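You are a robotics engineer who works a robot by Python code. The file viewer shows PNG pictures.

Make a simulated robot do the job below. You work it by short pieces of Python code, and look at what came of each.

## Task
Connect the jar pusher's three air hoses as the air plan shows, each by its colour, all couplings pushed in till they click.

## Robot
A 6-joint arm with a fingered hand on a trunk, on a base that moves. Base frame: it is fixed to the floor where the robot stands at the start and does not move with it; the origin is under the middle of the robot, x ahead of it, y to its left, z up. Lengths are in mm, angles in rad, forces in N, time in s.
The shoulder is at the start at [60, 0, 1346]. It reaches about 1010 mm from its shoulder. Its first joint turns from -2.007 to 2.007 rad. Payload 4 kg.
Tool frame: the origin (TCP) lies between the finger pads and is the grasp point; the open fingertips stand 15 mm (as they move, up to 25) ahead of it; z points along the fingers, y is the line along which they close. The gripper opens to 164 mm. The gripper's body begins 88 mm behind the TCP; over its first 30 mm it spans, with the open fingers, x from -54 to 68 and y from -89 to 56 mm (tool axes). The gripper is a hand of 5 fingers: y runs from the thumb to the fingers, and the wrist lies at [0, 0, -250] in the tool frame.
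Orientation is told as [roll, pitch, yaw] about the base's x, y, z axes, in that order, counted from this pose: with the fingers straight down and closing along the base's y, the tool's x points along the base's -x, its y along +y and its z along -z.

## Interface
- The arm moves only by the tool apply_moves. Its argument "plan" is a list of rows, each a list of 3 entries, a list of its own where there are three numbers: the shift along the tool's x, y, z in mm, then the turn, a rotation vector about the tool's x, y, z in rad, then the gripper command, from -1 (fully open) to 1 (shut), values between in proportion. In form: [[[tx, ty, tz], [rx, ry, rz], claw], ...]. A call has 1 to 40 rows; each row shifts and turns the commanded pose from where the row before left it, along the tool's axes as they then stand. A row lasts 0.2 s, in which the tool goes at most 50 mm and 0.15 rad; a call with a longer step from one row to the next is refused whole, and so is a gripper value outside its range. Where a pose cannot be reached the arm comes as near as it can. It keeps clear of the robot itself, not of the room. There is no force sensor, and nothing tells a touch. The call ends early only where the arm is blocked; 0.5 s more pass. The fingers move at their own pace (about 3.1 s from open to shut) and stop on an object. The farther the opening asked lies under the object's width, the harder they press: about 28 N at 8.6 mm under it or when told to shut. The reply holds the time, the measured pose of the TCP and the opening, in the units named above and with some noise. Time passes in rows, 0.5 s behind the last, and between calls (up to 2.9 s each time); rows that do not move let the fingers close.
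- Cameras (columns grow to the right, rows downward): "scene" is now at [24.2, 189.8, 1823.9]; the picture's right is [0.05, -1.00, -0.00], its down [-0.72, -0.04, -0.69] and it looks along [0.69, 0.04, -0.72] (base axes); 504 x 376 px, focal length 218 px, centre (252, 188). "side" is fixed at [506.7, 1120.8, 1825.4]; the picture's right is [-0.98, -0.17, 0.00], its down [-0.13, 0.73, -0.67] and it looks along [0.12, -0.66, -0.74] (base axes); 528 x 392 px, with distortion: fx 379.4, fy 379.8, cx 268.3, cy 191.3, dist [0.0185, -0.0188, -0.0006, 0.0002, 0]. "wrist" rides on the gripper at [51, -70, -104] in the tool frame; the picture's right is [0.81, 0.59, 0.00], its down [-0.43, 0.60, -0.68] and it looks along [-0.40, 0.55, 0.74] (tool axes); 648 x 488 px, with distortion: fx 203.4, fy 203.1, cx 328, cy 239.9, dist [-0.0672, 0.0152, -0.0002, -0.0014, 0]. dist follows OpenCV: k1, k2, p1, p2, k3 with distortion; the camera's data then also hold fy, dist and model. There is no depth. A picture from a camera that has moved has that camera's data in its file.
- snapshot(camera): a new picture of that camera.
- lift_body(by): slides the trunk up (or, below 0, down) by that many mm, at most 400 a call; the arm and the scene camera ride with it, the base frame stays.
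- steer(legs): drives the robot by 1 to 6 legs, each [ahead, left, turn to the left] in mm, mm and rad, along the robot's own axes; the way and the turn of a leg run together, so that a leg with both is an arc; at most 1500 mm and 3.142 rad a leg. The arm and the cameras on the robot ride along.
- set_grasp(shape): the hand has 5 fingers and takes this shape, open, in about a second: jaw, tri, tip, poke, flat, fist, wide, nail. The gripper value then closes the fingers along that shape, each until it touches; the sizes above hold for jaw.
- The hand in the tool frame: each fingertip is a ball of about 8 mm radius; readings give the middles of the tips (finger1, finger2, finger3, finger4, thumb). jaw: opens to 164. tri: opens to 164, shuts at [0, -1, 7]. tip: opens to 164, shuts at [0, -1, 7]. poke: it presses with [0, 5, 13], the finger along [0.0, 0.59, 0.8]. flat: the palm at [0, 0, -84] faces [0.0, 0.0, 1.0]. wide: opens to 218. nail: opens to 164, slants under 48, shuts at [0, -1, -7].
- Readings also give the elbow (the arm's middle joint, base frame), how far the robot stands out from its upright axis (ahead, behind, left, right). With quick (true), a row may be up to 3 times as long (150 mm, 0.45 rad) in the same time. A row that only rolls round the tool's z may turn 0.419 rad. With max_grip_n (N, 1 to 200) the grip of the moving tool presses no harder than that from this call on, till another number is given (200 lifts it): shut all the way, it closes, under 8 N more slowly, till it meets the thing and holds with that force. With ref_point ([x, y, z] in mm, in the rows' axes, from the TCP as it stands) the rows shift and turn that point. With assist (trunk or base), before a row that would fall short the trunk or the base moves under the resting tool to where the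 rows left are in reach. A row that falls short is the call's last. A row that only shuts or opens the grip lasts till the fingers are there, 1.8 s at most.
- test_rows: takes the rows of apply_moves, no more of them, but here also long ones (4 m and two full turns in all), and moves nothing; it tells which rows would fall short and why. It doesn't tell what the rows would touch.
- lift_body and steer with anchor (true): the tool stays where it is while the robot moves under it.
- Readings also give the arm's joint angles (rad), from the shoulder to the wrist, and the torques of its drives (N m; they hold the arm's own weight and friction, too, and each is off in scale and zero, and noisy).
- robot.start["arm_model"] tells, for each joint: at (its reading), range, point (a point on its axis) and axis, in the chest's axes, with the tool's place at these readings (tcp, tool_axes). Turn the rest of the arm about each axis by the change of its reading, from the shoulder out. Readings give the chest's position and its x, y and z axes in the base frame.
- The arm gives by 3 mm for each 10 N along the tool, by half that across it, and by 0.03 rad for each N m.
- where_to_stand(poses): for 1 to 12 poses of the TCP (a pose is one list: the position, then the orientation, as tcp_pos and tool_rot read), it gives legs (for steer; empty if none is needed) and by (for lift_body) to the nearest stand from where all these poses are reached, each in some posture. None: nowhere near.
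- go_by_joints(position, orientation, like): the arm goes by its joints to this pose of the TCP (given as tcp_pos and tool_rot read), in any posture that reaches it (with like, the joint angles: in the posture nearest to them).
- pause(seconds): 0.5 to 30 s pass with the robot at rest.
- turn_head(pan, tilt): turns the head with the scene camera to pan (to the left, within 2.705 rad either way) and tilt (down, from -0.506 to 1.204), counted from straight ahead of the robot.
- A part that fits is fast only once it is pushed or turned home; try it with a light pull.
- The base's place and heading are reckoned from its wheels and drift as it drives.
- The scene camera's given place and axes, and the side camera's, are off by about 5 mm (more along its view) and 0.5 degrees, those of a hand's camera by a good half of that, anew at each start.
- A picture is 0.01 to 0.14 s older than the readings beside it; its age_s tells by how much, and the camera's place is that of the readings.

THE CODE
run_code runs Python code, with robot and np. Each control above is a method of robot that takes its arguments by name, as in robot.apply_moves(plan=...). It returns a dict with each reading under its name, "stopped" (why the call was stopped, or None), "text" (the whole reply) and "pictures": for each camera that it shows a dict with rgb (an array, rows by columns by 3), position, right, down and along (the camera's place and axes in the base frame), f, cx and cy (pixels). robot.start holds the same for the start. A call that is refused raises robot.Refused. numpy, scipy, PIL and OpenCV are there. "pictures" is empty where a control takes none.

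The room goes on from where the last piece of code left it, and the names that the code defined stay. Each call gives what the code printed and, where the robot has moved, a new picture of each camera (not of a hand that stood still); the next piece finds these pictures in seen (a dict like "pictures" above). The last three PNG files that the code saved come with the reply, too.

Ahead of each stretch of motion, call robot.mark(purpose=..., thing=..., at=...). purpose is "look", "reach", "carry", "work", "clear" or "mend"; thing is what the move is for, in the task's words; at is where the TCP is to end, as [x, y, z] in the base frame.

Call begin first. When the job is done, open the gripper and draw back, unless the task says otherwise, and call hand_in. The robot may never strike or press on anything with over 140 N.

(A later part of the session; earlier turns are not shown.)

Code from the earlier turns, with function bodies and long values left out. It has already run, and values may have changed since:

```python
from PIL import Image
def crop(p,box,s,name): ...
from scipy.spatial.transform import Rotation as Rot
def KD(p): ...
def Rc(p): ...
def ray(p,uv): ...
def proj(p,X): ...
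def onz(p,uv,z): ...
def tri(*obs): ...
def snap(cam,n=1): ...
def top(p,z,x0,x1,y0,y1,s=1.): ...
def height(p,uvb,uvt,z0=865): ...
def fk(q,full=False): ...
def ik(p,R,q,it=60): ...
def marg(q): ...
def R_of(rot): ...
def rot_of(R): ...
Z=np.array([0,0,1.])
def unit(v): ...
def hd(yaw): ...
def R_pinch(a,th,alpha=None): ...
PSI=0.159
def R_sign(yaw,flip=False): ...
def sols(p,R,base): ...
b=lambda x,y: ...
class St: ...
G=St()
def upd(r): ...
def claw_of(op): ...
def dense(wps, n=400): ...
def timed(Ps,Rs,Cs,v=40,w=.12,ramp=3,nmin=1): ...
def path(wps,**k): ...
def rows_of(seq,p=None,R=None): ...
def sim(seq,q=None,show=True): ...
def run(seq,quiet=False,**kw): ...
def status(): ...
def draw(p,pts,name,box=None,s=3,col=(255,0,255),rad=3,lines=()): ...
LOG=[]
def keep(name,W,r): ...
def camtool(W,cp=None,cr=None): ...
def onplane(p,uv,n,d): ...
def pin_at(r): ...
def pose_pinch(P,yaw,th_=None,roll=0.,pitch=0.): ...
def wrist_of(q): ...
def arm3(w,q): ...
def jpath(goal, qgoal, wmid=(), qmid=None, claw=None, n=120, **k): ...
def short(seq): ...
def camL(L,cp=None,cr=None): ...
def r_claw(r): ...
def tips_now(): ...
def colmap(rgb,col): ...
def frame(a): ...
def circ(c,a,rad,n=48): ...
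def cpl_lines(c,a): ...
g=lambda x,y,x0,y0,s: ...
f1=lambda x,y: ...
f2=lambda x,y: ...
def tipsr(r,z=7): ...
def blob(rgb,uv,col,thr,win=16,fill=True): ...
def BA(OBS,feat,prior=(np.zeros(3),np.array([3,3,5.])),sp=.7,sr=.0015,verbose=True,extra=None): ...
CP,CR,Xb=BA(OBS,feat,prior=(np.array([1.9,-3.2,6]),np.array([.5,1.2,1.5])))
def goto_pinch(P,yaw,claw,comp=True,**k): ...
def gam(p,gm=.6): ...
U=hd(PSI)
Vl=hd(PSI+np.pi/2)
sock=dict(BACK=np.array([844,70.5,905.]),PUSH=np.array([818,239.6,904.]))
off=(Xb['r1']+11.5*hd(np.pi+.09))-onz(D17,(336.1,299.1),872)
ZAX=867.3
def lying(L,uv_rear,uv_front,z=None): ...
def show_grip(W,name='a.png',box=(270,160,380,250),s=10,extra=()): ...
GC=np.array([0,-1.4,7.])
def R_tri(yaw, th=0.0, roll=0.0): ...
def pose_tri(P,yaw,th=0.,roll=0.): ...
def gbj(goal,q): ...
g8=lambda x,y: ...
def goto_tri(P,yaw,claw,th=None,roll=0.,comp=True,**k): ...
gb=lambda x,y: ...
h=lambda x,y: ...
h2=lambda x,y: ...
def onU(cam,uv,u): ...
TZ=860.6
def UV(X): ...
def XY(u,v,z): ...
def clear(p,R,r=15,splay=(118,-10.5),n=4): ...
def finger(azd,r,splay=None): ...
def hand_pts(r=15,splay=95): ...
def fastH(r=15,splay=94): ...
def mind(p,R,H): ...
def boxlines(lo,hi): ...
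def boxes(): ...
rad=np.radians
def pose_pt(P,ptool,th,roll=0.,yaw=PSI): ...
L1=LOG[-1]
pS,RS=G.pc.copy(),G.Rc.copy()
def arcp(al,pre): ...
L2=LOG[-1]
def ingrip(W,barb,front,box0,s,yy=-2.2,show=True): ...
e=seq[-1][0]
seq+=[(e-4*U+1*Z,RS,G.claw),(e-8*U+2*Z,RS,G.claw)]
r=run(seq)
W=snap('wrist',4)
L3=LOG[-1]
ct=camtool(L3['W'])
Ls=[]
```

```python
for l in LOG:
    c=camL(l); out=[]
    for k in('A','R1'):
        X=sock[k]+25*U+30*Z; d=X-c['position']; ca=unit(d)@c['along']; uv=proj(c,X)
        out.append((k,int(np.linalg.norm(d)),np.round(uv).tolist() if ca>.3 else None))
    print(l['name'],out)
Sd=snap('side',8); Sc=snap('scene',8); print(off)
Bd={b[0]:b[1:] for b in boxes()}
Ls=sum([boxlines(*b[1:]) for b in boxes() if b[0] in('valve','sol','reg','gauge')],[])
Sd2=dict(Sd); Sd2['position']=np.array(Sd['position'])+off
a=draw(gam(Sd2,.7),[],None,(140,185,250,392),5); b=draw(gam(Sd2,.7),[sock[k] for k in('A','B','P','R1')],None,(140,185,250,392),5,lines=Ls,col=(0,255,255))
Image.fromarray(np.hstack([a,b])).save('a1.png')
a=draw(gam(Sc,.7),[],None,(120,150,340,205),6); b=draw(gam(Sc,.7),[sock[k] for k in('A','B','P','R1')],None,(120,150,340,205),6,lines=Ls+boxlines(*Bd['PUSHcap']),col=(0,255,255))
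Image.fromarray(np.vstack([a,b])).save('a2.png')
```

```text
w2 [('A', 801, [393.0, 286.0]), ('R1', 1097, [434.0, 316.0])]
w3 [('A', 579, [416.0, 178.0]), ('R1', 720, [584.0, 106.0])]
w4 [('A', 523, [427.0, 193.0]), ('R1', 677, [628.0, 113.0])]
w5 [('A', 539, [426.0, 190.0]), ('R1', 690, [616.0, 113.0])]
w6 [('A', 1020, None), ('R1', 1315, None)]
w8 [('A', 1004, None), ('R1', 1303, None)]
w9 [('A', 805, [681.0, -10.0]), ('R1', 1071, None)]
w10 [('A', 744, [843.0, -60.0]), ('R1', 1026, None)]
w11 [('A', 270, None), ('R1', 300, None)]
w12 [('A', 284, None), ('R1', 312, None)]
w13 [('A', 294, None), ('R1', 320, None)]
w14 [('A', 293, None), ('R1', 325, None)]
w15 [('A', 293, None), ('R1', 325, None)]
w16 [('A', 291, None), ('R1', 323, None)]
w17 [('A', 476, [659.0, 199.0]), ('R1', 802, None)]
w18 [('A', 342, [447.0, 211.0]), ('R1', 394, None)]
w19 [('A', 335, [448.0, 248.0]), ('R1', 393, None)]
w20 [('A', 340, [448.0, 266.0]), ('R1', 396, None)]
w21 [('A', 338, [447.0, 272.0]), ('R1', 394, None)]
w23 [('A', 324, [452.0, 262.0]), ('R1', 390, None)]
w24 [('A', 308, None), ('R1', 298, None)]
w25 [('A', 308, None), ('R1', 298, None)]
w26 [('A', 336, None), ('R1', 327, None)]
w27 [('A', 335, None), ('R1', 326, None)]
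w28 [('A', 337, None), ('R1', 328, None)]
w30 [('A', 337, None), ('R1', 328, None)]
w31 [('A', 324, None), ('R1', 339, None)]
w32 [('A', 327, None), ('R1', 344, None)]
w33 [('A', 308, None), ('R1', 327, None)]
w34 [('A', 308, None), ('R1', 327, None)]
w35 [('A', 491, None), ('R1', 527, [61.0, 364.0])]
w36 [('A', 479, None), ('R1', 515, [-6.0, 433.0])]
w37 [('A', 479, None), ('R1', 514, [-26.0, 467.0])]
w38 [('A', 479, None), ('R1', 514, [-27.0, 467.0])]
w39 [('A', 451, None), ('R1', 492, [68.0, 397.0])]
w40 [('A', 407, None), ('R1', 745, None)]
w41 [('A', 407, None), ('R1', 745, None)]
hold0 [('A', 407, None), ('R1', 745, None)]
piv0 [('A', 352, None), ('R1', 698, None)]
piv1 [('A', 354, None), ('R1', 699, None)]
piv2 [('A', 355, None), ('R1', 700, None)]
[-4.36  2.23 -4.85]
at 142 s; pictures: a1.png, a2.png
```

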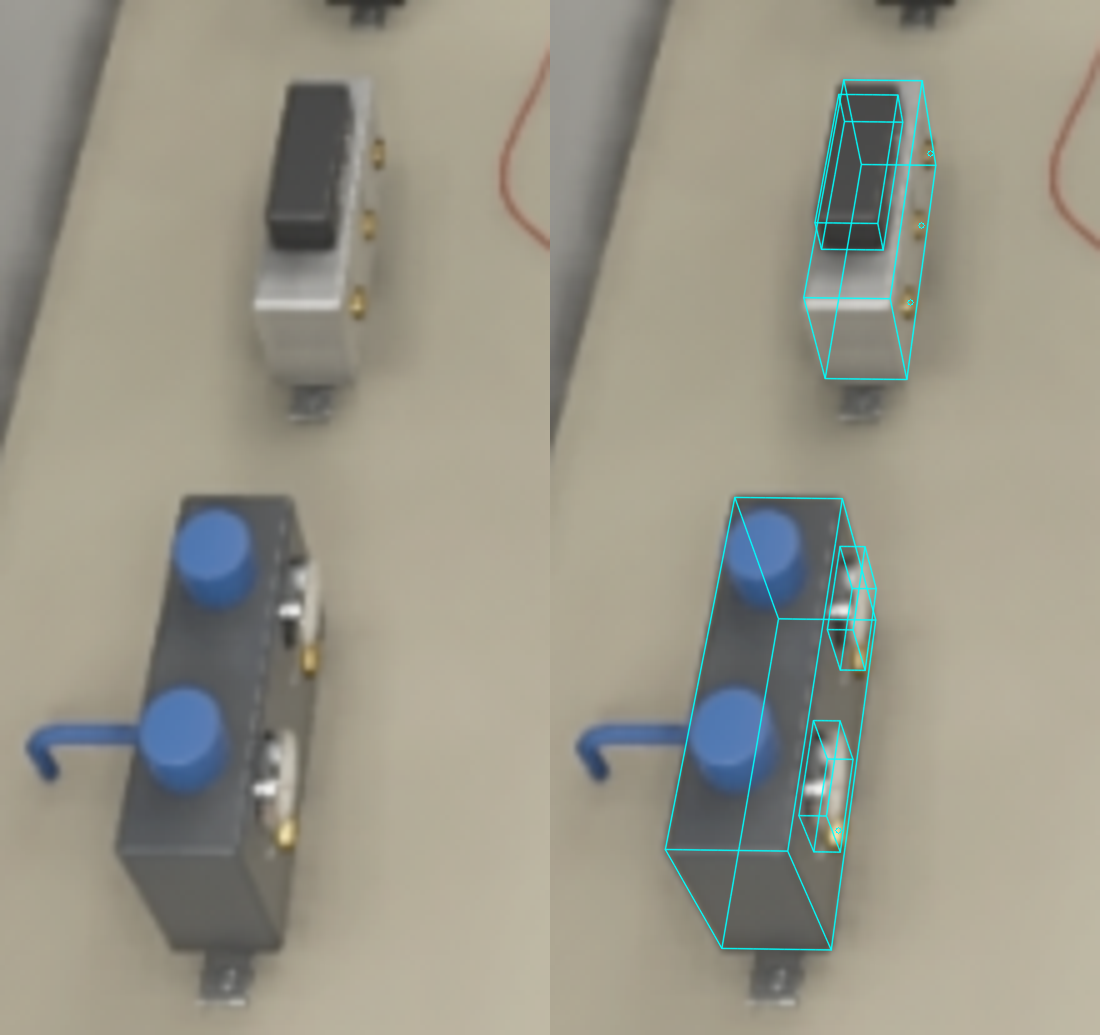

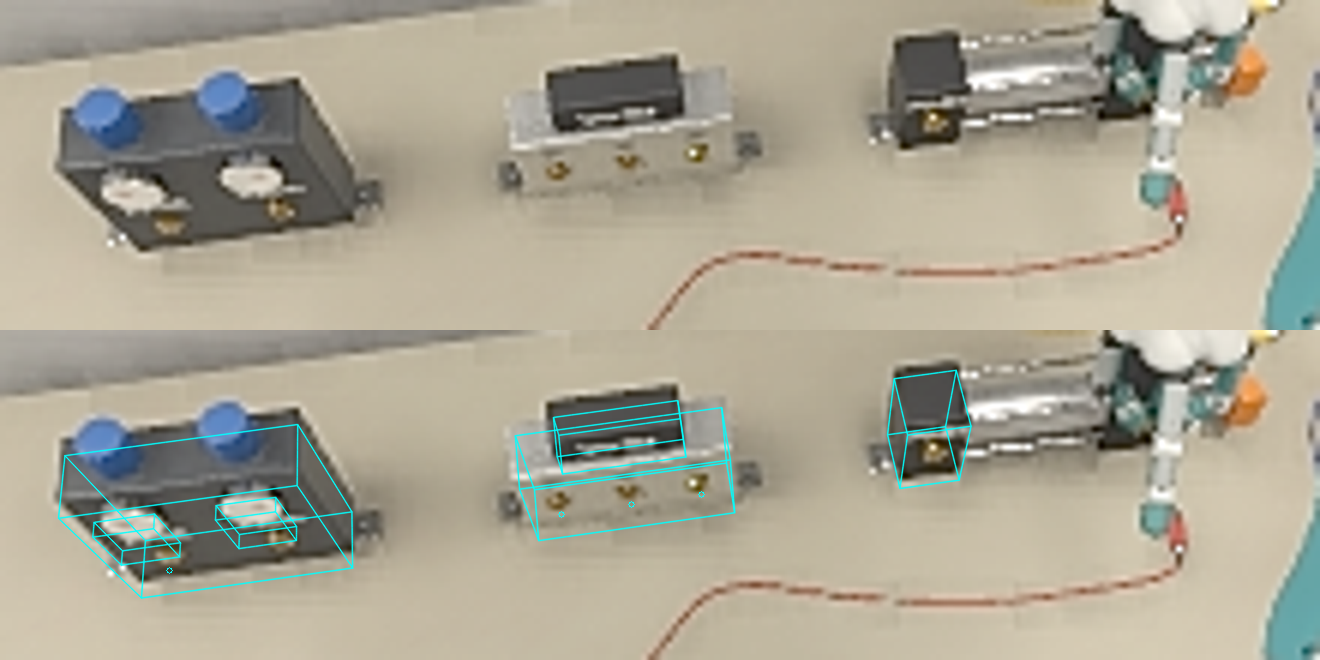

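```python
draw(gam(Sd2,.7),[],'a1.png',(200,110,300,170),10)
draw(gam(Sd2,.7),[],'a2.png',(300,255,380,305),10)
```

```text
at 142 s; pictures: a1.png, a2.png
```

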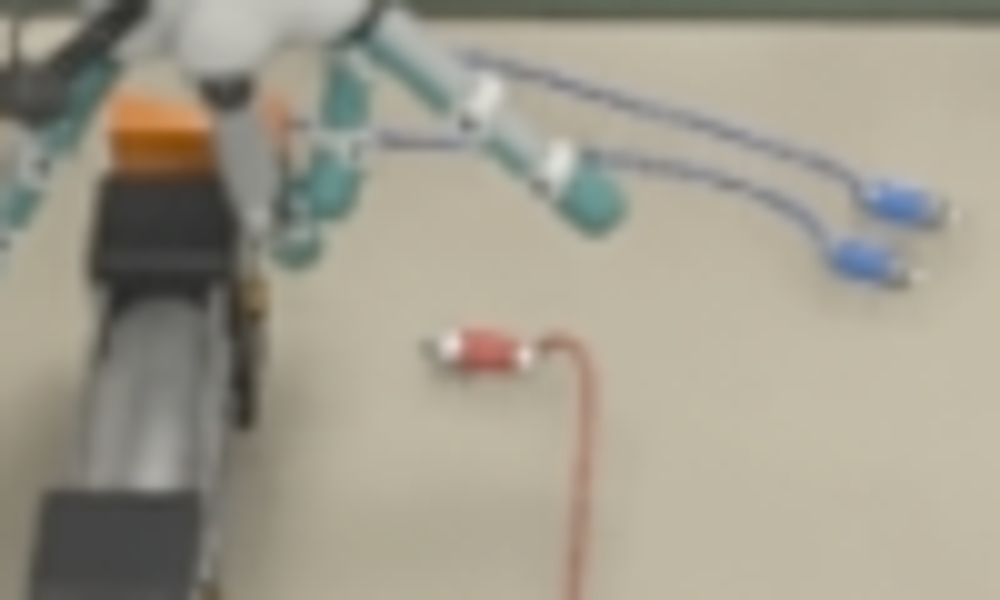

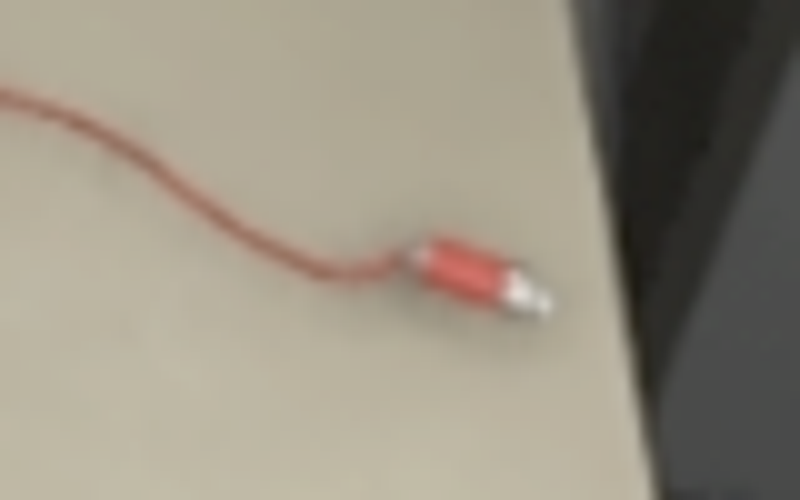

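```python
def side_cpl(S,rear,front,mid,box0,s):
    S2=dict(S); S2['position']=np.array(S['position'])+off
    X=[onz(S2,g(*q,*box0,s),ZAX) for q in(rear,front,mid)]; d=X[1]-X[0]; y=np.arctan2(d[1],d[0])
    print('mid',X[2],'yaw %.2f len %.1f'%(y,np.linalg.norm(d)),'rel BACK',UV(X[2])-UV(sock['BACK'])); return X[2],y
cA,yA=side_cpl(Sd,(535,355),(425,346),(487,351),(200,110),10)
cB,yB=side_cpl(Sd,(403,254),(550,305),(463,274),(300,255),10)
H118=fastH(24,118); H118c=fastH(14,118)
def R_mir(yaw,th=0.,roll=0.):
    # nose along tool -x; th: hand leans back; roll>0: thumb side up (thumb is on the right)
    a=hd(yaw); R=np.c_[-a,np.cross(Z,a),-Z]
    R=Rot.from_rotvec(np.cross(a,Z)*th).as_matrix()@R
    return Rot.from_rotvec(-a*roll).as_matrix()@R
for nm,f in(('norm',R_tri),('mir',R_mir)):
    for th in(0,5,8):
        R=f(yA,rad(th),0); p=cA+2.5*Z-R@GC
        print(nm,th,clear(p,R,r=24,splay=118,n=5))
    print(sols(p,R,G.cp))
print(G.q)
```

```text
mid [769.45  41.36 867.3 ] yaw 0.05 len 42.6 rel BACK [-80.19 -16.66 -36.4 ]
mid [380.19 565.79 867.3 ] yaw 2.93 len 41.8 rel BACK [-381.51  562.8   -36.4 ]
norm 0 f1/BACKcap:-30 f1/tube:-14 f1/prod:-5 f1/rod:0 f2/table:1
norm 5 f1/BACKcap:-29 f1/tube:-15 f1/prod:-4 f1/rod:-1 f3/table:-1
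norm 8 f1/BACKcap:-29 f1/tube:-15 f1/prod:-3 f1/rod:-2 f3/table:-1
[array([0.31, 0.95, 2.  , 0.71, 0.08, 0.5 ]), array([ 0.31,  0.95,  2.  , -2.43, -0.08, -2.64])]
mir 0 f4/paddle:-4 f4/prod:-4 f2/table:1 f3/table:1 th/table:1
mir 5 f4/prod:-7 f4/paddle:-4 f2/table:-1 th/table:1 f3/table:2
mir 8 f4/prod:-9 f4/paddle:-4 f2/table:-1 th/table:1 f1/table:2
[array([ 0.31,  0.95,  2.  ,  0.72,  0.07, -2.64]), array([ 0.31,  0.95,  2.  , -2.42, -0.07,  0.5 ])]
[ 0.16  0.88  1.73 -0.07  0.66  1.31]
at 142 s; pictures: none, as the robot has not moved
```

```python
Ls=sum([boxlines(*b[1:]) for b in boxes() if b[0] in('paddle','prod','BACKcap')],[])
a=draw(gam(camL(L3),.6),[],None,(370,170,490,290),6); b=draw(gam(camL(L3),.6),[],None,(370,170,490,290),6,lines=Ls,col=(0,255,255))
Image.fromarray(np.hstack([a,b])).save('a1.png')
for n_ in('w2','w10','w17'):
    L=[l for l in LOG if l['name']==n_][0]; c=camL(L); uv=proj(c,sock['BACK']+30*U-50*Vl); print(n_,uv,np.linalg.norm(sock['BACK']-c['position']))
ims=[]
for n_,w_,s_ in(('w2',30,10),('w17',75,4)):
    L=[l for l in LOG if l['name']==n_][0]; c=camL(L); u_,v_=np.round(proj(c,sock['BACK']+30*U-50*Vl)).astype(int)
    bx=(u_-w_,v_-w_,u_+w_,v_+w_)
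    ims.append(np.hstack([draw(gam(c,.6),[],None,bx,s_),draw(gam(c,.6),[],None,bx,s_,lines=Ls,col=(0,255,255))]))
Image.fromarray(np.vstack(ims)).save('a2.png')
```

```text
w2 [293.94 207.68] 561.3942933427933
w10 [411.77 152.98] 547.9045781048454
w17 [282.54 170.79] 221.12421597301383
at 142 s; pictures: a1.png, a2.png
```

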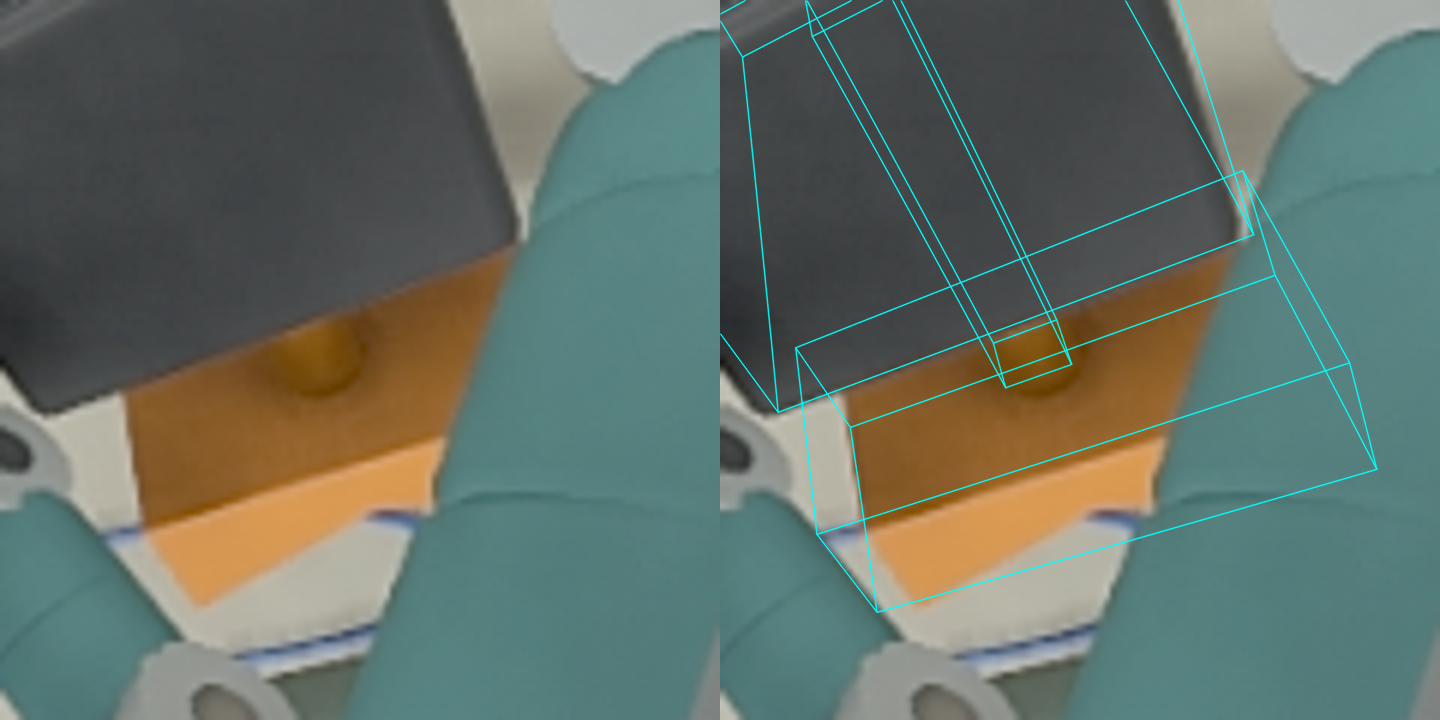

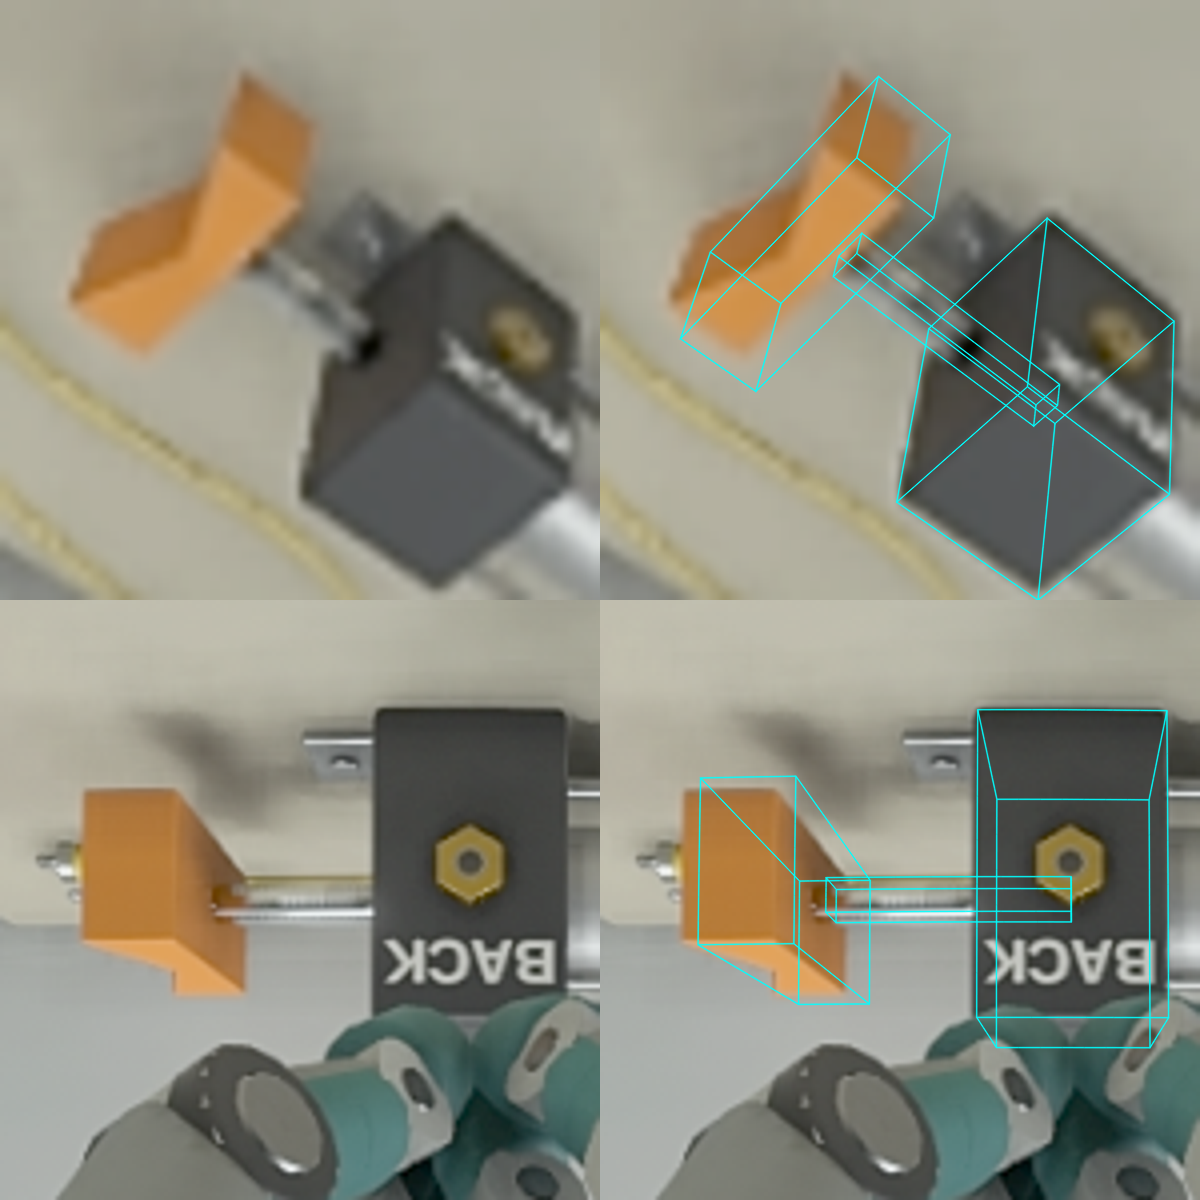

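```python
_boxes2=boxes
def boxes():
    u,v0,z=UV(sock['BACK']); out=[b for b in _boxes2() if b[0] not in('paddle','prod','gauge','sol')]
    out+=[('paddle',(u-2,v0-98,TZ+24),(u+64,v0-74,TZ+64)),('prod',(u+26,v0-74,z-3),(u+36,v0,z+3)),('prod',(u+28,v0-74,z-5),(u+34,v0,z+5))]
    u,v,z=UV(sock['A']); out+=[('sol',(u+11,v-48,TZ+83),(u+47,v+47,TZ+110))]
    u,v,z=UV(sock['R1'])
    for dv in(0,-85):
        for a_,b_ in((21,8),(18,15),(15,18),(8,21)): out+=[('gauge',(u-9,v+dv-a_,z+54-b_),(u+4,v+dv+a_,z+54+b_))]
    return out
BX=boxes(); LO=np.array([b[1] for b in BX]); HI=np.array([b[2] for b in BX])
GC=np.array([0,-1.4,8.])
def pose_g(P,yaw,th=0.,roll=0.,mir=False):
    R=(R_mir if mir else R_tri)(yaw,th,roll); return np.array(P,float)-R@GC,R
HH={94:fastH(13.5,94),118:fastH(13.5,118)}
for key in['BACK','PUSH','B','A','P','R1']:
    for sp in(118,94):
        for mir in(False,True):
            out=[]
            for th in(5,10,15):
                best=max(((min(mind(*pose_g(sock[key]-(27.2-d)*U,PSI,rad(th),rad(ro),mir),HH[sp]) for d in(-1,4)),ro) for ro in range(-70,71,10)),key=lambda x:x[0][0])
                full=mind(*pose_g(sock[key]-17.2*U,PSI,rad(th),rad(best[1]),mir),HH[sp])
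                out.append('th%d ro%d %.0f %s (full %.0f %s)'%(th,best[1],*best[0],*full))
            print(key,sp,'mir' if mir else 'nor',' | '.join(out))
```

```text
BACK 118 nor th5 ro20 6 f1/BACKcap (full 1 f2/BACKcap) | th10 ro20 8 f2/BACKcap (full 3 f2/BACKcap) | th15 ro20 10 f2/BACKcap (full 4 f2/BACKcap)
BACK 118 mir th5 ro-40 3 f3/BACKcap (full -3 f3/BACKcap) | th10 ro-40 6 f3/BACKcap (full 0 f3/BACKcap) | th15 ro40 9 f3/tube (full 4 f3/tube)
BACK 94 nor th5 ro-30 -8 f1/rod2 (full -7 f1/rod2) | th10 ro-30 -8 f1/rod2 (full -8 f1/rod2) | th15 ro0 -7 f1/BACKcap (full -5 f1/BACKcap)
BACK 94 mir th5 ro-20 -3 f4/BACKcap (full -3 f3/BACKcap) | th10 ro-30 1 f4/BACKcap (full -0 f3/BACKcap) | th15 ro-30 4 f1/table (full 3 f3/BACKcap)
PUSH 118 nor th5 ro-40 3 f2/PUSHcap (full -3 f2/PUSHcap) | th10 ro-40 6 f2/PUSHcap (full 0 f2/PUSHcap) | th15 ro40 9 f2/tube (full 4 f2/tube)
PUSH 118 mir th5 ro40 7 f3/PUSHcap (full 1 f3/PUSHcap) | th10 ro40 9 f3/PUSHcap (full 3 f3/PUSHcap) | th15 ro40 10 f3/PUSHcap (full 4 f3/PUSHcap)
PUSH 94 nor th5 ro-20 -3 f1/PUSHcap (full -3 f2/PUSHcap) | th10 ro-30 -0 f1/PUSHcap (full -0 f2/PUSHcap) | th15 ro-30 3 f1/PUSHcap (full 3 f2/PUSHcap)
PUSH 94 mir th5 ro0 -8 f4/rod2 (full -5 f4/PUSHcap) | th10 ro0 -8 f4/rod2 (full -5 f4/PUSHcap) | th15 ro0 -7 f4/rod2 (full -5 f4/PUSHcap)
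B 118 nor th5 ro40 6 f2/valve (full 0 f2/valve) | th10 ro40 8 f2/valve (full 2 f2/valve) | th15 ro40 9 f2/valve (full 3 f2/valve)
B 118 mir th5 ro-40 2 f3/valve (full -4 f3/valve) | th10 ro-40 5 f3/valve (full -1 f3/valve) | th15 ro-30 8 f3/valve (full 2 f3/valve)
B 94 nor th5 ro40 -6 f1/valve (full 0 f2/valve) | th10 ro40 -6 f1/valve (full 2 f2/valve) | th15 ro40 -5 f1/valve (full 3 f2/valve)
B 94 mir th5 ro-30 1 f4/valve (full -5 f3/sol) | th10 ro-30 3 f4/valve (full -1 f3/valve) | th15 ro-30 4 f1/table (full 2 f3/valve)
A 118 nor th5 ro70 -6 f1/sol (full -12 f2/valve) | th10 ro70 -7 f1/sol (full -7 f2/valve) | th15 ro20 -4 f1/sol (full -2 f2/valve)
A 118 mir th5 ro70 -8 wrist/gauge (full -13 wrist/gauge) | th10 ro70 -6 f4/sol (full -7 f3/valve) | th15 ro20 -4 f4/sol (full -2 f3/valve)
A 94 nor th5 ro70 -11 f1/valve (full -12 f2/valve) | th10 ro70 -10 f1/sol (full -8 f1/valve) | th15 ro70 -11 f1/sol (full -9 f1/sol)
A 94 mir th5 ro70 -11 f4/valve (full -13 wrist/gauge) | th10 ro70 -10 f4/valve (full -8 f4/valve) | th15 ro70 -11 f4/sol (full -8 f4/sol)
P 118 nor th5 ro-40 2 f2/valve (full -4 f2/valve) | th10 ro-40 5 f2/valve (full -1 f2/valve) | th15 ro-30 8 f2/valve (full 2 f2/valve)
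P 118 mir th5 ro40 6 f3/valve (full 0 f3/valve) | th10 ro40 8 f3/valve (full 2 f3/valve) | th15 ro40 10 f3/valve (full 4 f3/valve)
P 94 nor th5 ro-30 1 f1/valve (full -5 f2/sol) | th10 ro-30 3 f1/valve (full -1 f2/valve) | th15 ro-30 4 f4/table (full 2 f2/valve)
P 94 mir th5 ro40 -6 f4/valve (full 0 f3/valve) | th10 ro40 -6 f4/valve (full 2 f3/valve) | th15 ro40 -5 f4/valve (full 3 f4/valve)
R1 118 nor th5 ro-70 -6 f2/gauge (full -12 f2/reg) | th10 ro-70 -5 f2/gauge (full -7 f2/reg) | th15 ro-70 -4 f2/gauge (full -5 f2/gauge)
R1 118 mir th5 ro70 -8 f4/reg (full -5 f3/reg) | th10 ro70 -6 f4/reg (full -2 f3/reg) | th15 ro70 -4 f4/reg (full 2 f3/reg)
R1 94 nor th5 ro-70 -10 f1/reg (full -12 f2/reg) | th10 ro-70 -10 f1/reg (full -7 f2/reg) | th15 ro-60 -9 f1/reg (full -10 f2/gauge)
R1 94 mir th5 ro70 -17 f4/reg (full -9 f4/reg) | th10 ro70 -15 f4/reg (full -10 f4/reg) | th15 ro70 -16 f4/reg (full -9 f4/reg)
at 142 s; pictures: none, as the robot has not moved
```

```python
def visible(Xt,r=24,splay=118):
    H=[h for h in hand_pts(r,splay) if h[0] in('th','f1','f2','f3','f4')]; C=np.array([h[1] for h in H]); rr=np.array([11. if h[0]=='th' else 9.5 for h in H])
    out=[]
    for X in np.atleast_2d(Xt):
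        d=X-CP; Ln=np.linalg.norm(d); d/=Ln; t=np.clip((C-CP)@d,0,Ln); out.append((np.linalg.norm(C-CP-np.outer(t,d),axis=1)-rr).min())
    return np.round(out)
aA=hd(yA); yH=yA+rad(4)
for bk,up in((40,70),(20,70),(0,70),(-20,70),(25,25),(15,25),(15,35),(10,10),(0,0)):
    p,R=pose_g(cA-bk*aA+up*Z,yH,0,0,True); Xs=np.array([cA+s*aA for s in(-19,-11,0,11,17,26)])
    print(bk,up,visible((Xs-p)@R),'sock',visible((sock['BACK']-p)@R),clear(p,R,r=24,splay=118,n=3))
for dz in(0,-100,-160):
    base=G.cp+[0,0,dz]; print('trunk',dz)
    for nm,ps in dict(pick=pose_g(cA,yH,0,0,True),backR=pose_g(sock['BACK']-20*U,PSI,rad(8),rad(-28),True),backL=pose_g(sock['BACK']-20*U,PSI,rad(8),rad(20),True),
        pick2=pose_g(cB,yB,rad(8)),pick2m=pose_g(cB,yB,rad(8),0,True),A=pose_g(sock['A']-20*U,PSI,rad(15),rad(20)),Am=pose_g(sock['A']-20*U,PSI,rad(15),rad(20),True),
        yel=pose_g([963,-49,ZAX],-1.41,rad(5)),yelm=pose_g([963,-49,ZAX],-1.41,rad(5),0,True),PUSH=pose_g(sock['PUSH']-20*U,PSI,rad(10),rad(-30)),Bm=pose_g(sock['B']-20*U,PSI,rad(10),rad(-30),True)).items():
        print('  ',nm,[np.round(q,2).tolist() for q in sols(*ps,base)])
```

```text
40 70 [ -2.  -5.  -7.  -9. -10. -10.] sock [-1.] f4/BACKcap:25 f4/paddle:31 f4/rod:49
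20 70 [ 9.  4. -2. -6. -7. -8.] sock [2.] f4/BACKcap:24 f4/paddle:29 f4/prod:42
0 70 [21. 16.  9.  3. -0. -4.] sock [6.] f4/BACKcap:26 f4/paddle:27 f4/prod:39
-20 70 [26. 27. 21. 15. 11.  6.] sock [8.] f4/paddle:26 f4/BACKcap:28 f3/BACKcap:37
25 25 [-1. -3. -3. -2. -1. -1.] sock [-1.] f4/paddle:12 f4/prod:12 f4/BACKcap:18
15 25 [ 6.  1. -3. -3. -2. -1.] sock [1.] f4/prod:3 f4/paddle:11 f4/BACKcap:16
15 35 [ 6.  1. -6. -6. -5. -5.] sock [1.] f4/prod:9 f4/paddle:11 f4/BACKcap:16
10 10 [10.  5.  3.  3.  3.  3.] sock [0.] f4/prod:-1 f2/table:9 f3/table:9
0 0 [11. 11.  8.  7.  7.  6.] sock [2.] f4/prod:-2 f2/table:-1 f3/table:-1
trunk 0
   pick [[0.28, 0.98, 1.9, -0.0, 0.26, -1.97], [0.28, 0.98, 1.9, 3.14, -0.26, 1.17]]
   backR [[0.44, 1.05, 1.66, 0.75, 0.74, -2.77], [0.44, 1.05, 1.66, -2.39, -0.74, 0.37]]
   backL [[0.04, 0.92, 1.96, -1.43, 0.31, -0.41], [0.04, 0.92, 1.96, 1.71, -0.31, 2.73]]
   pick2 [[-1.36, 0.94, 2.07, 0.81, 0.19, -0.81], [-1.36, 0.94, 2.07, -2.33, -0.19, 2.34]]
   pick2m [[-1.36, 0.94, 2.08, 0.84, 0.19, 2.31], [-1.36, 0.94, 2.08, -2.3, -0.19, -0.83]]
   A [[-0.51, 0.92, 1.99, 2.15, 0.27, -0.15], [-0.51, 0.92, 1.99, -0.99, -0.27, 2.99]]
   Am [[-0.83, 1.02, 1.71, -0.85, 0.59, -0.19], [-0.83, 1.02, 1.71, 2.29, -0.59, 2.95]]
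   yel [[0.3, 1.32, 1.07, -0.12, 0.72, 2.77], [0.3, 1.32, 1.07, 3.02, -0.72, -0.37]]
   yelm [[0.3, 1.33, 1.05, -0.12, 0.73, -0.37], [0.3, 1.33, 1.05, 3.02, -0.73, 2.77]]
   PUSH [[-0.43, 0.97, 1.94, -1.27, 0.58, 2.99], [-0.43, 0.97, 1.94, 1.87, -0.58, -0.15]]
   Bm [[-0.29, 0.96, 1.98, 1.69, 0.49, -3.03], [-0.29, 0.96, 1.98, -1.46, -0.49, 0.11]]
trunk -100
   pick [[0.28, 0.72, 2.02, -0.0, 0.41, -1.97], [0.28, 0.72, 2.02, 3.14, -0.41, 1.17]]
   backR [[0.44, 0.82, 1.77, 0.67, 0.84, -2.66], [0.44, 0.82, 1.77, -2.47, -0.84, 0.48]]
   backL [[0.04, 0.66, 2.06, -1.01, 0.37, -0.86], [0.04, 0.66, 2.06, 2.14, -0.37, 2.28]]
   pick2 [[-1.36, 0.65, 2.19, 0.45, 0.33, -0.43], [-1.36, 0.65, 2.19, -2.69, -0.33, 2.71]]
   pick2m [[-1.36, 0.65, 2.2, 0.46, 0.32, 2.7], [-1.36, 0.65, 2.2, -2.68, -0.32, -0.44]]
   A [[-0.51, 0.65, 2.1, 1.52, 0.22, 0.49], [-0.51, 0.65, 2.1, -1.62, -0.22, -2.65]]
   Am [[-0.83, 0.79, 1.81, -0.73, 0.68, -0.34], [-0.83, 0.79, 1.81, 2.42, -0.68, 2.8]]
   yel [[0.3, 1.1, 1.21, -0.11, 0.8, 2.75], [0.3, 1.1, 1.21, 3.03, -0.8, -0.39]]
   yelm [[0.3, 1.11, 1.2, -0.11, 0.8, -0.39], [0.3, 1.11, 1.2, 3.03, -0.8, 2.75]]
   PUSH [[-0.43, 0.7, 2.06, -1.07, 0.64, 2.76], [-0.43, 0.7, 2.06, 2.07, -0.64, -0.39]]
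   Bm [[-0.29, 0.69, 2.09, 1.4, 0.49, -2.71], [-0.29, 0.69, 2.09, -1.74, -0.49, 0.44]]
trunk -160
   pick [[0.28, 0.57, 2.06, -0.0, 0.52, -1.97], [0.28, 0.57, 2.06, 3.14, -0.52, 1.17]]
   backR [[0.44, 0.69, 1.81, 0.62, 0.92, -2.59], [0.44, 0.69, 1.81, -2.52, -0.92, 0.56]]
   backL [[0.04, 0.51, 2.09, -0.79, 0.44, -1.09], [0.04, 0.51, 2.09, 2.35, -0.44, 2.05]]
   pick2 [[-1.36, 0.48, 2.23, 0.33, 0.44, -0.3], [-1.36, 0.48, 2.23, -2.81, -0.44, 2.84]]
   pick2m [[-1.36, 0.48, 2.24, 0.33, 0.44, 2.84], [-1.36, 0.48, 2.24, -2.81, -0.44, -0.31]]
   A [[-0.51, 0.5, 2.13, 1.04, 0.26, 0.98], [-0.51, 0.5, 2.13, -2.1, -0.26, -2.16]]
   Am [[-0.83, 0.65, 1.84, -0.65, 0.76, -0.44], [-0.83, 0.65, 1.84, 2.49, -0.76, 2.7]]
   yel [[0.3, 0.99, 1.25, -0.1, 0.87, 2.74], [0.3, 0.99, 1.25, 3.04, -0.87, -0.4]]
   yelm [[0.3, 0.99, 1.24, -0.1, 0.87, -0.4], [0.3, 0.99, 1.24, 3.04, -0.87, 2.74]]
   PUSH [[-0.43, 0.55, 2.09, -0.95, 0.7, 2.6], [-0.43, 0.55, 2.09, 2.19, -0.7, -0.54]]
   Bm [[-0.29, 0.53, 2.13, 1.2, 0.52, -2.47], [-0.29, 0.53, 2.13, -1.95, -0.52, 0.67]]
at 142 s; pictures: none, as the robot has not moved
```

```python
goal=pose_g(cA+10*aA+72*Z,yH,0,0,True)
seq=jpath(goal,[0.28,0.8,1.95,0,0.35,-1.97],wmid=[(825,66,1228),(795,50,1222)],claw=r_claw(24),v=30,w=.14,ramp=2)
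print([ (round(mind(s[0],s[1],H118)[0])) for s in seq]); sim(seq); t=short(seq); print(t)
if t.startswith('every') and min(mind(s[0],s[1],H118)[0] for s in seq)>3:
    robot.mark(purpose="mend",thing="red hose coupling",at=[float(x) for x in goal[0]])
    r=run(seq,max_grip_n=200)
    W=snap('wrist',4); keep('r1a',W,r); L=LOG[-1]
    c=camL(L); u_,v_=np.round(proj(c,cA)).astype(int); bx=(u_-40,v_-35,u_+40,v_+35); print(bx)
    draw(gam(c,.7),[cA],'a1.png',bx,12)
```

```text
[4, 5, 7, 9, 12, 14, 17, 19, 21, 23, 25, 28, 30, 31, 33, 34, 35, 36, 38, 39, 39, 35, 30, 28, 28]
rows 25 end q [ 0.27  0.8   1.96  0.    0.38 -1.96] min margins [1.68 1.07 0.6  2.79 0.75 1.04] max step [0.01 0.01 0.02 0.   0.01 0.14]
every row is in reach
t 147.7 p [779.1  43.  946.6] err [-0.2 -0.2 -0.7] rot err mrad [-2.3  2.7  0. ] open 32.8
 tips [[113.2, -37.2, -10.7], [13.6, 19.7, 5.5], [-14.3, 19.3, 6.3], [-112.9, -36.2, -11.0], [-0.4, -24.3, 5.6]]
 q [0.269, 0.801, 0.0, 1.967, -0.003, 0.374, -1.957] tau [0.69, -22.75, 0.57, -3.06, -0.06, -0.08, -0.2]
(np.int64(292), np.int64(138), np.int64(372), np.int64(208))
at 148 s; pictures: scene, wrist, side, a1.png
```

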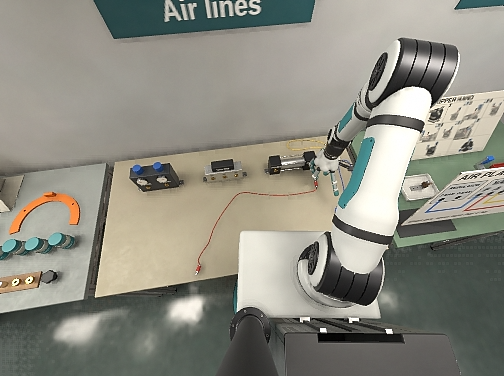

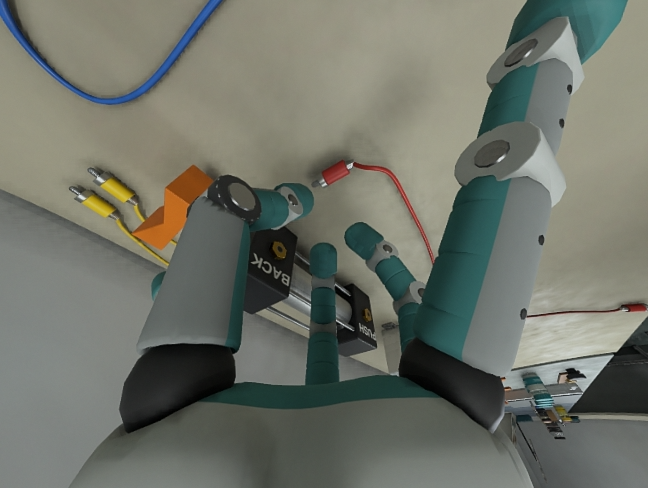

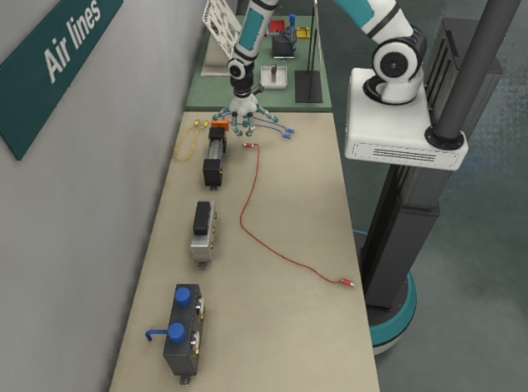

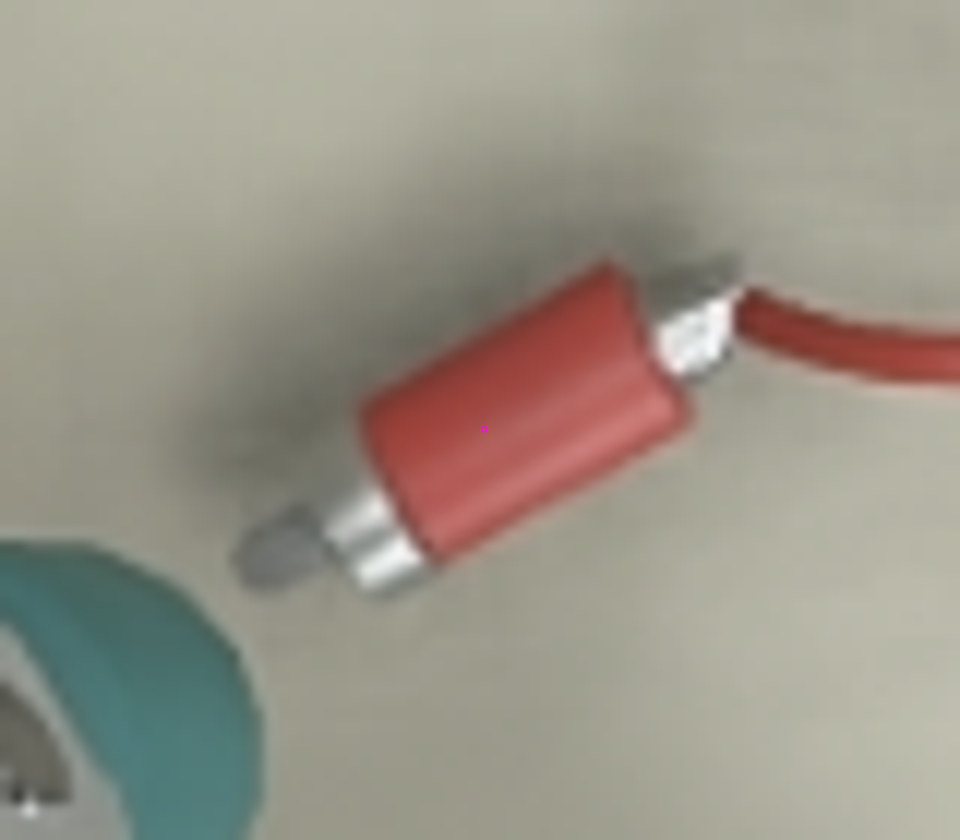

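```python
rim,yA=lying(L,g(652,338,292,138,12),g(399,491,292,138,12)); aA=hd(yA); gA=rim+10.3*aA; print(gA,UV(gA)-UV(sock['BACK']))
draw(gam(c,.5),[],'a1.png',(262,232,298,268),24,lines=[circ(sock['BACK'],U,3.75)],col=(0,255,255))
yH=yA+rad(4)
for bk,up in((16,40),(14,16),(7,7),(0,0)):
    p,R=pose_g(gA-bk*aA+up*Z+1.3*Z,yH,0,0,True); print(clear(p,R,r=24,splay=118,n=5))
```

```text
rear [755.16  41.1  867.3 ] len 22.4 yaw 0.068
[765.44  41.8  867.3 ] [-84.09 -15.58 -36.4 ]
f4/paddle:14 f4/BACKcap:15 f4/prod:16 f4/rod:40 f2/table:40
f4/prod:4 f4/paddle:14 f4/BACKcap:14 f2/table:16 f3/table:16
f4/prod:0 f2/table:7 f3/table:7 th/table:7 f4/BACKcap:13
f4/prod:-0 f2/table:0 f3/table:0 th/table:0 f4/BACKcap:11
at 148 s; pictures: a1.png
```

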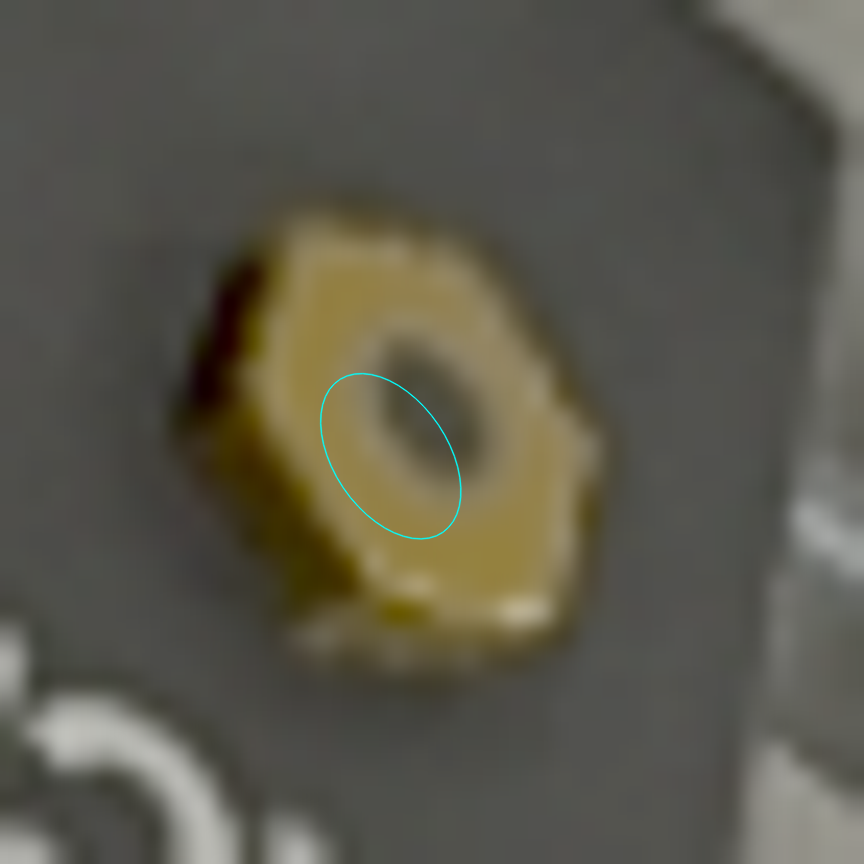

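```python
obsB=[(c,g(430,412,262,232,24))]
def gpose(P,yaw,th,roll,mir,comp=True):
    p,R=pose_g(P,yaw,th,roll,mir); return (p-(G.p-G.pc) if comp else p),R
seq=path([(*gpose(gA-14*aA+42*Z,yH,0,0,True),G.claw),(*gpose(gA-13*aA+17*Z,yH,0,0,True),G.claw)],v=18,ramp=2)
robot.mark(purpose="mend",thing="red hose coupling",at=[float(x) for x in gA])
r=run(seq)
W=snap('wrist',4); keep('r1b',W,r); L=LOG[-1]
c=camL(L); u_,v_=np.round(proj(c,gA)).astype(int); bx=(u_-45,v_-35,u_+45,v_+35); print(bx)
draw(gam(c,.7),[],'a1.png',bx,12,lines=cpl_lines(rim,aA),col=(0,255,255))
u_,v_=np.round(proj(c,sock['BACK'])).astype(int); bx2=(u_-20,v_-20,u_+20,v_+20); print(bx2)
draw(gam(c,.5),[],'a2.png',bx2,20,lines=[circ(sock['BACK'],U,3.75)],col=(0,255,255))
```

```text
t 149.3 p [752.7  41.3 892.5] err [ 0.2 -1.3 -0.5] rot err mrad [-0.5  4.  -1.8] open 32.8
 tips [[113.2, -37.2, -10.7], [13.6, 19.7, 5.5], [-14.3, 19.3, 6.3], [-112.9, -36.2, -11.0], [-0.4, -24.3, 5.6]]
 q [0.288, 0.915, 0.0, 1.979, -0.01, 0.25, -1.986] tau [0.31, -22.57, 0.62, -2.16, -0.09, -0.02, -0.08]
(np.int64(263), np.int64(185), np.int64(353), np.int64(255))
(np.int64(222), np.int64(288), np.int64(262), np.int64(328))
at 149 s; pictures: scene, wrist, side, a1.png, a2.png
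```

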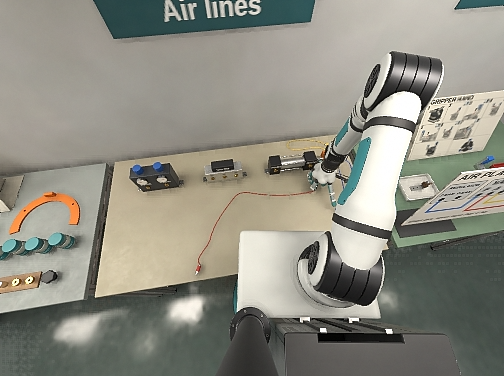

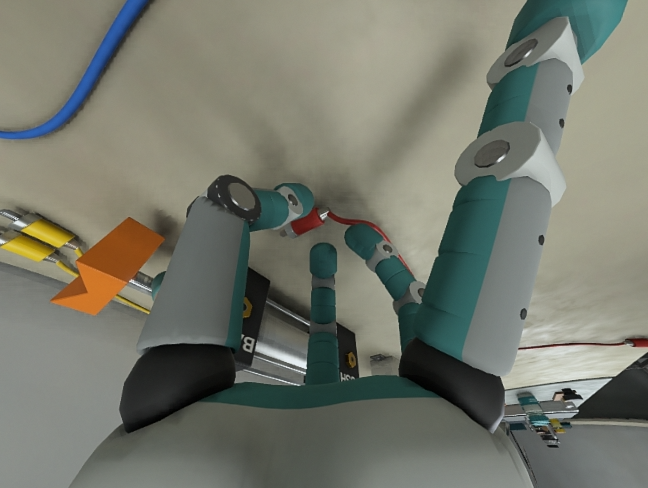

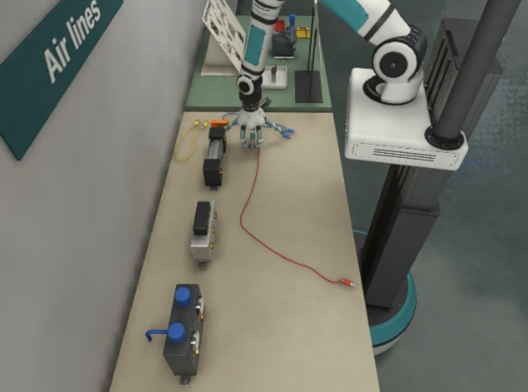

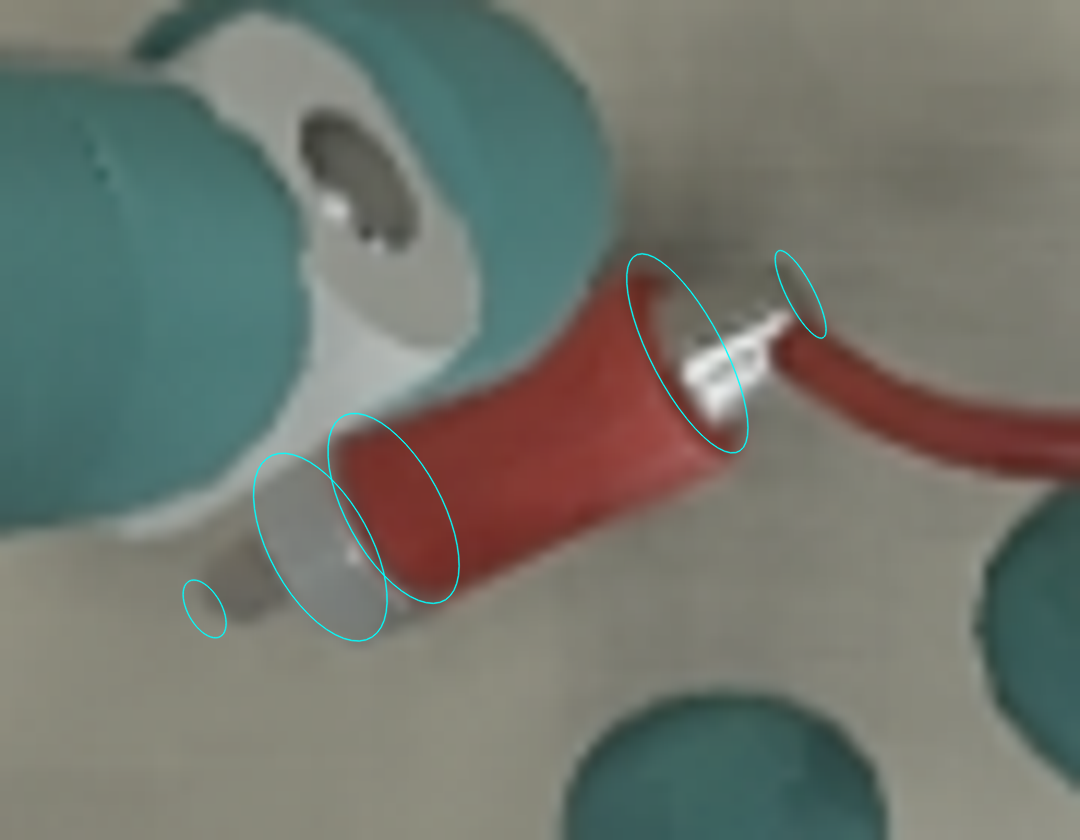

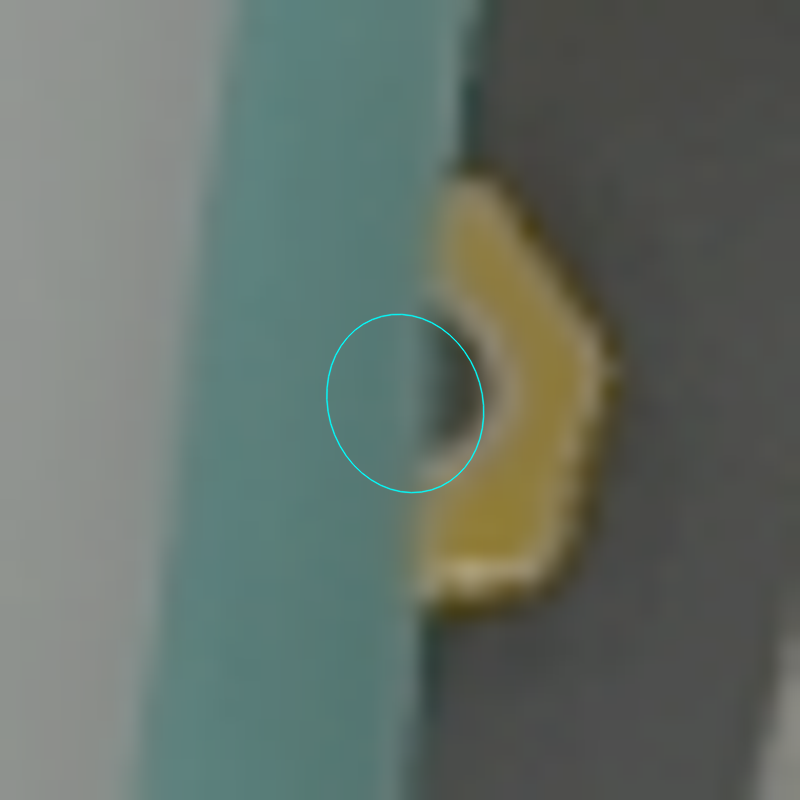

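```python
obsB.append((c,g(428,382,222,288,20))); print(tri(*obsB))
gA=gA+0.3*np.cross(Z,aA)
seq=path([(*gpose(gA-4*aA+5*Z,yH,0,0,True),G.claw),(*gpose(gA-1.3*Z,yH,0,0,True),G.claw)],v=9,ramp=2)
robot.mark(purpose="mend",thing="red hose coupling",at=[float(x) for x in gA])
seq+=[(seq[-1][0],seq[-1][1],claw_of(13))]*2
r=run(seq,max_grip_n=12)
W=snap('wrist',4); keep('r1c',W,r); L=LOG[-1]
draw(gam(camL(L),.7),[],'a1.png',(275,180,365,260),12,lines=cpl_lines(rim,aA),col=(0,255,255))
print(tips_now())
```

```text
(array([842.24,  68.45, 904.81]), array([0.06, 0.06]))
t 151.8 p [764.8  43.6 874.6] err [-0.2 -1.1  0.1] rot err mrad [-0.8  5.9 -1.8] open 16.9
 tips [[106.8, -35.1, -6.3], [8.1, 11.9, 5.8], [-8.4, 11.0, 4.8], [-107.2, -35.3, -6.1], [-0.1, -12.8, 5.2]]
 q [0.276, 0.974, 0.0, 1.918, -0.009, 0.253, -1.976] tau [0.32, -22.84, 0.76, -2.63, -0.11, -0.38, -0.1]
[[ 107.85  -35.26   -6.5 ]
 [   8.48   11.54    5.5 ]
 [  -7.5    10.33    4.5 ]
 [-106.12  -35.65   -6.5 ]
 [   0.88  -13.75    4.5 ]]
at 152 s; pictures: scene, wrist, side, a1.png
```

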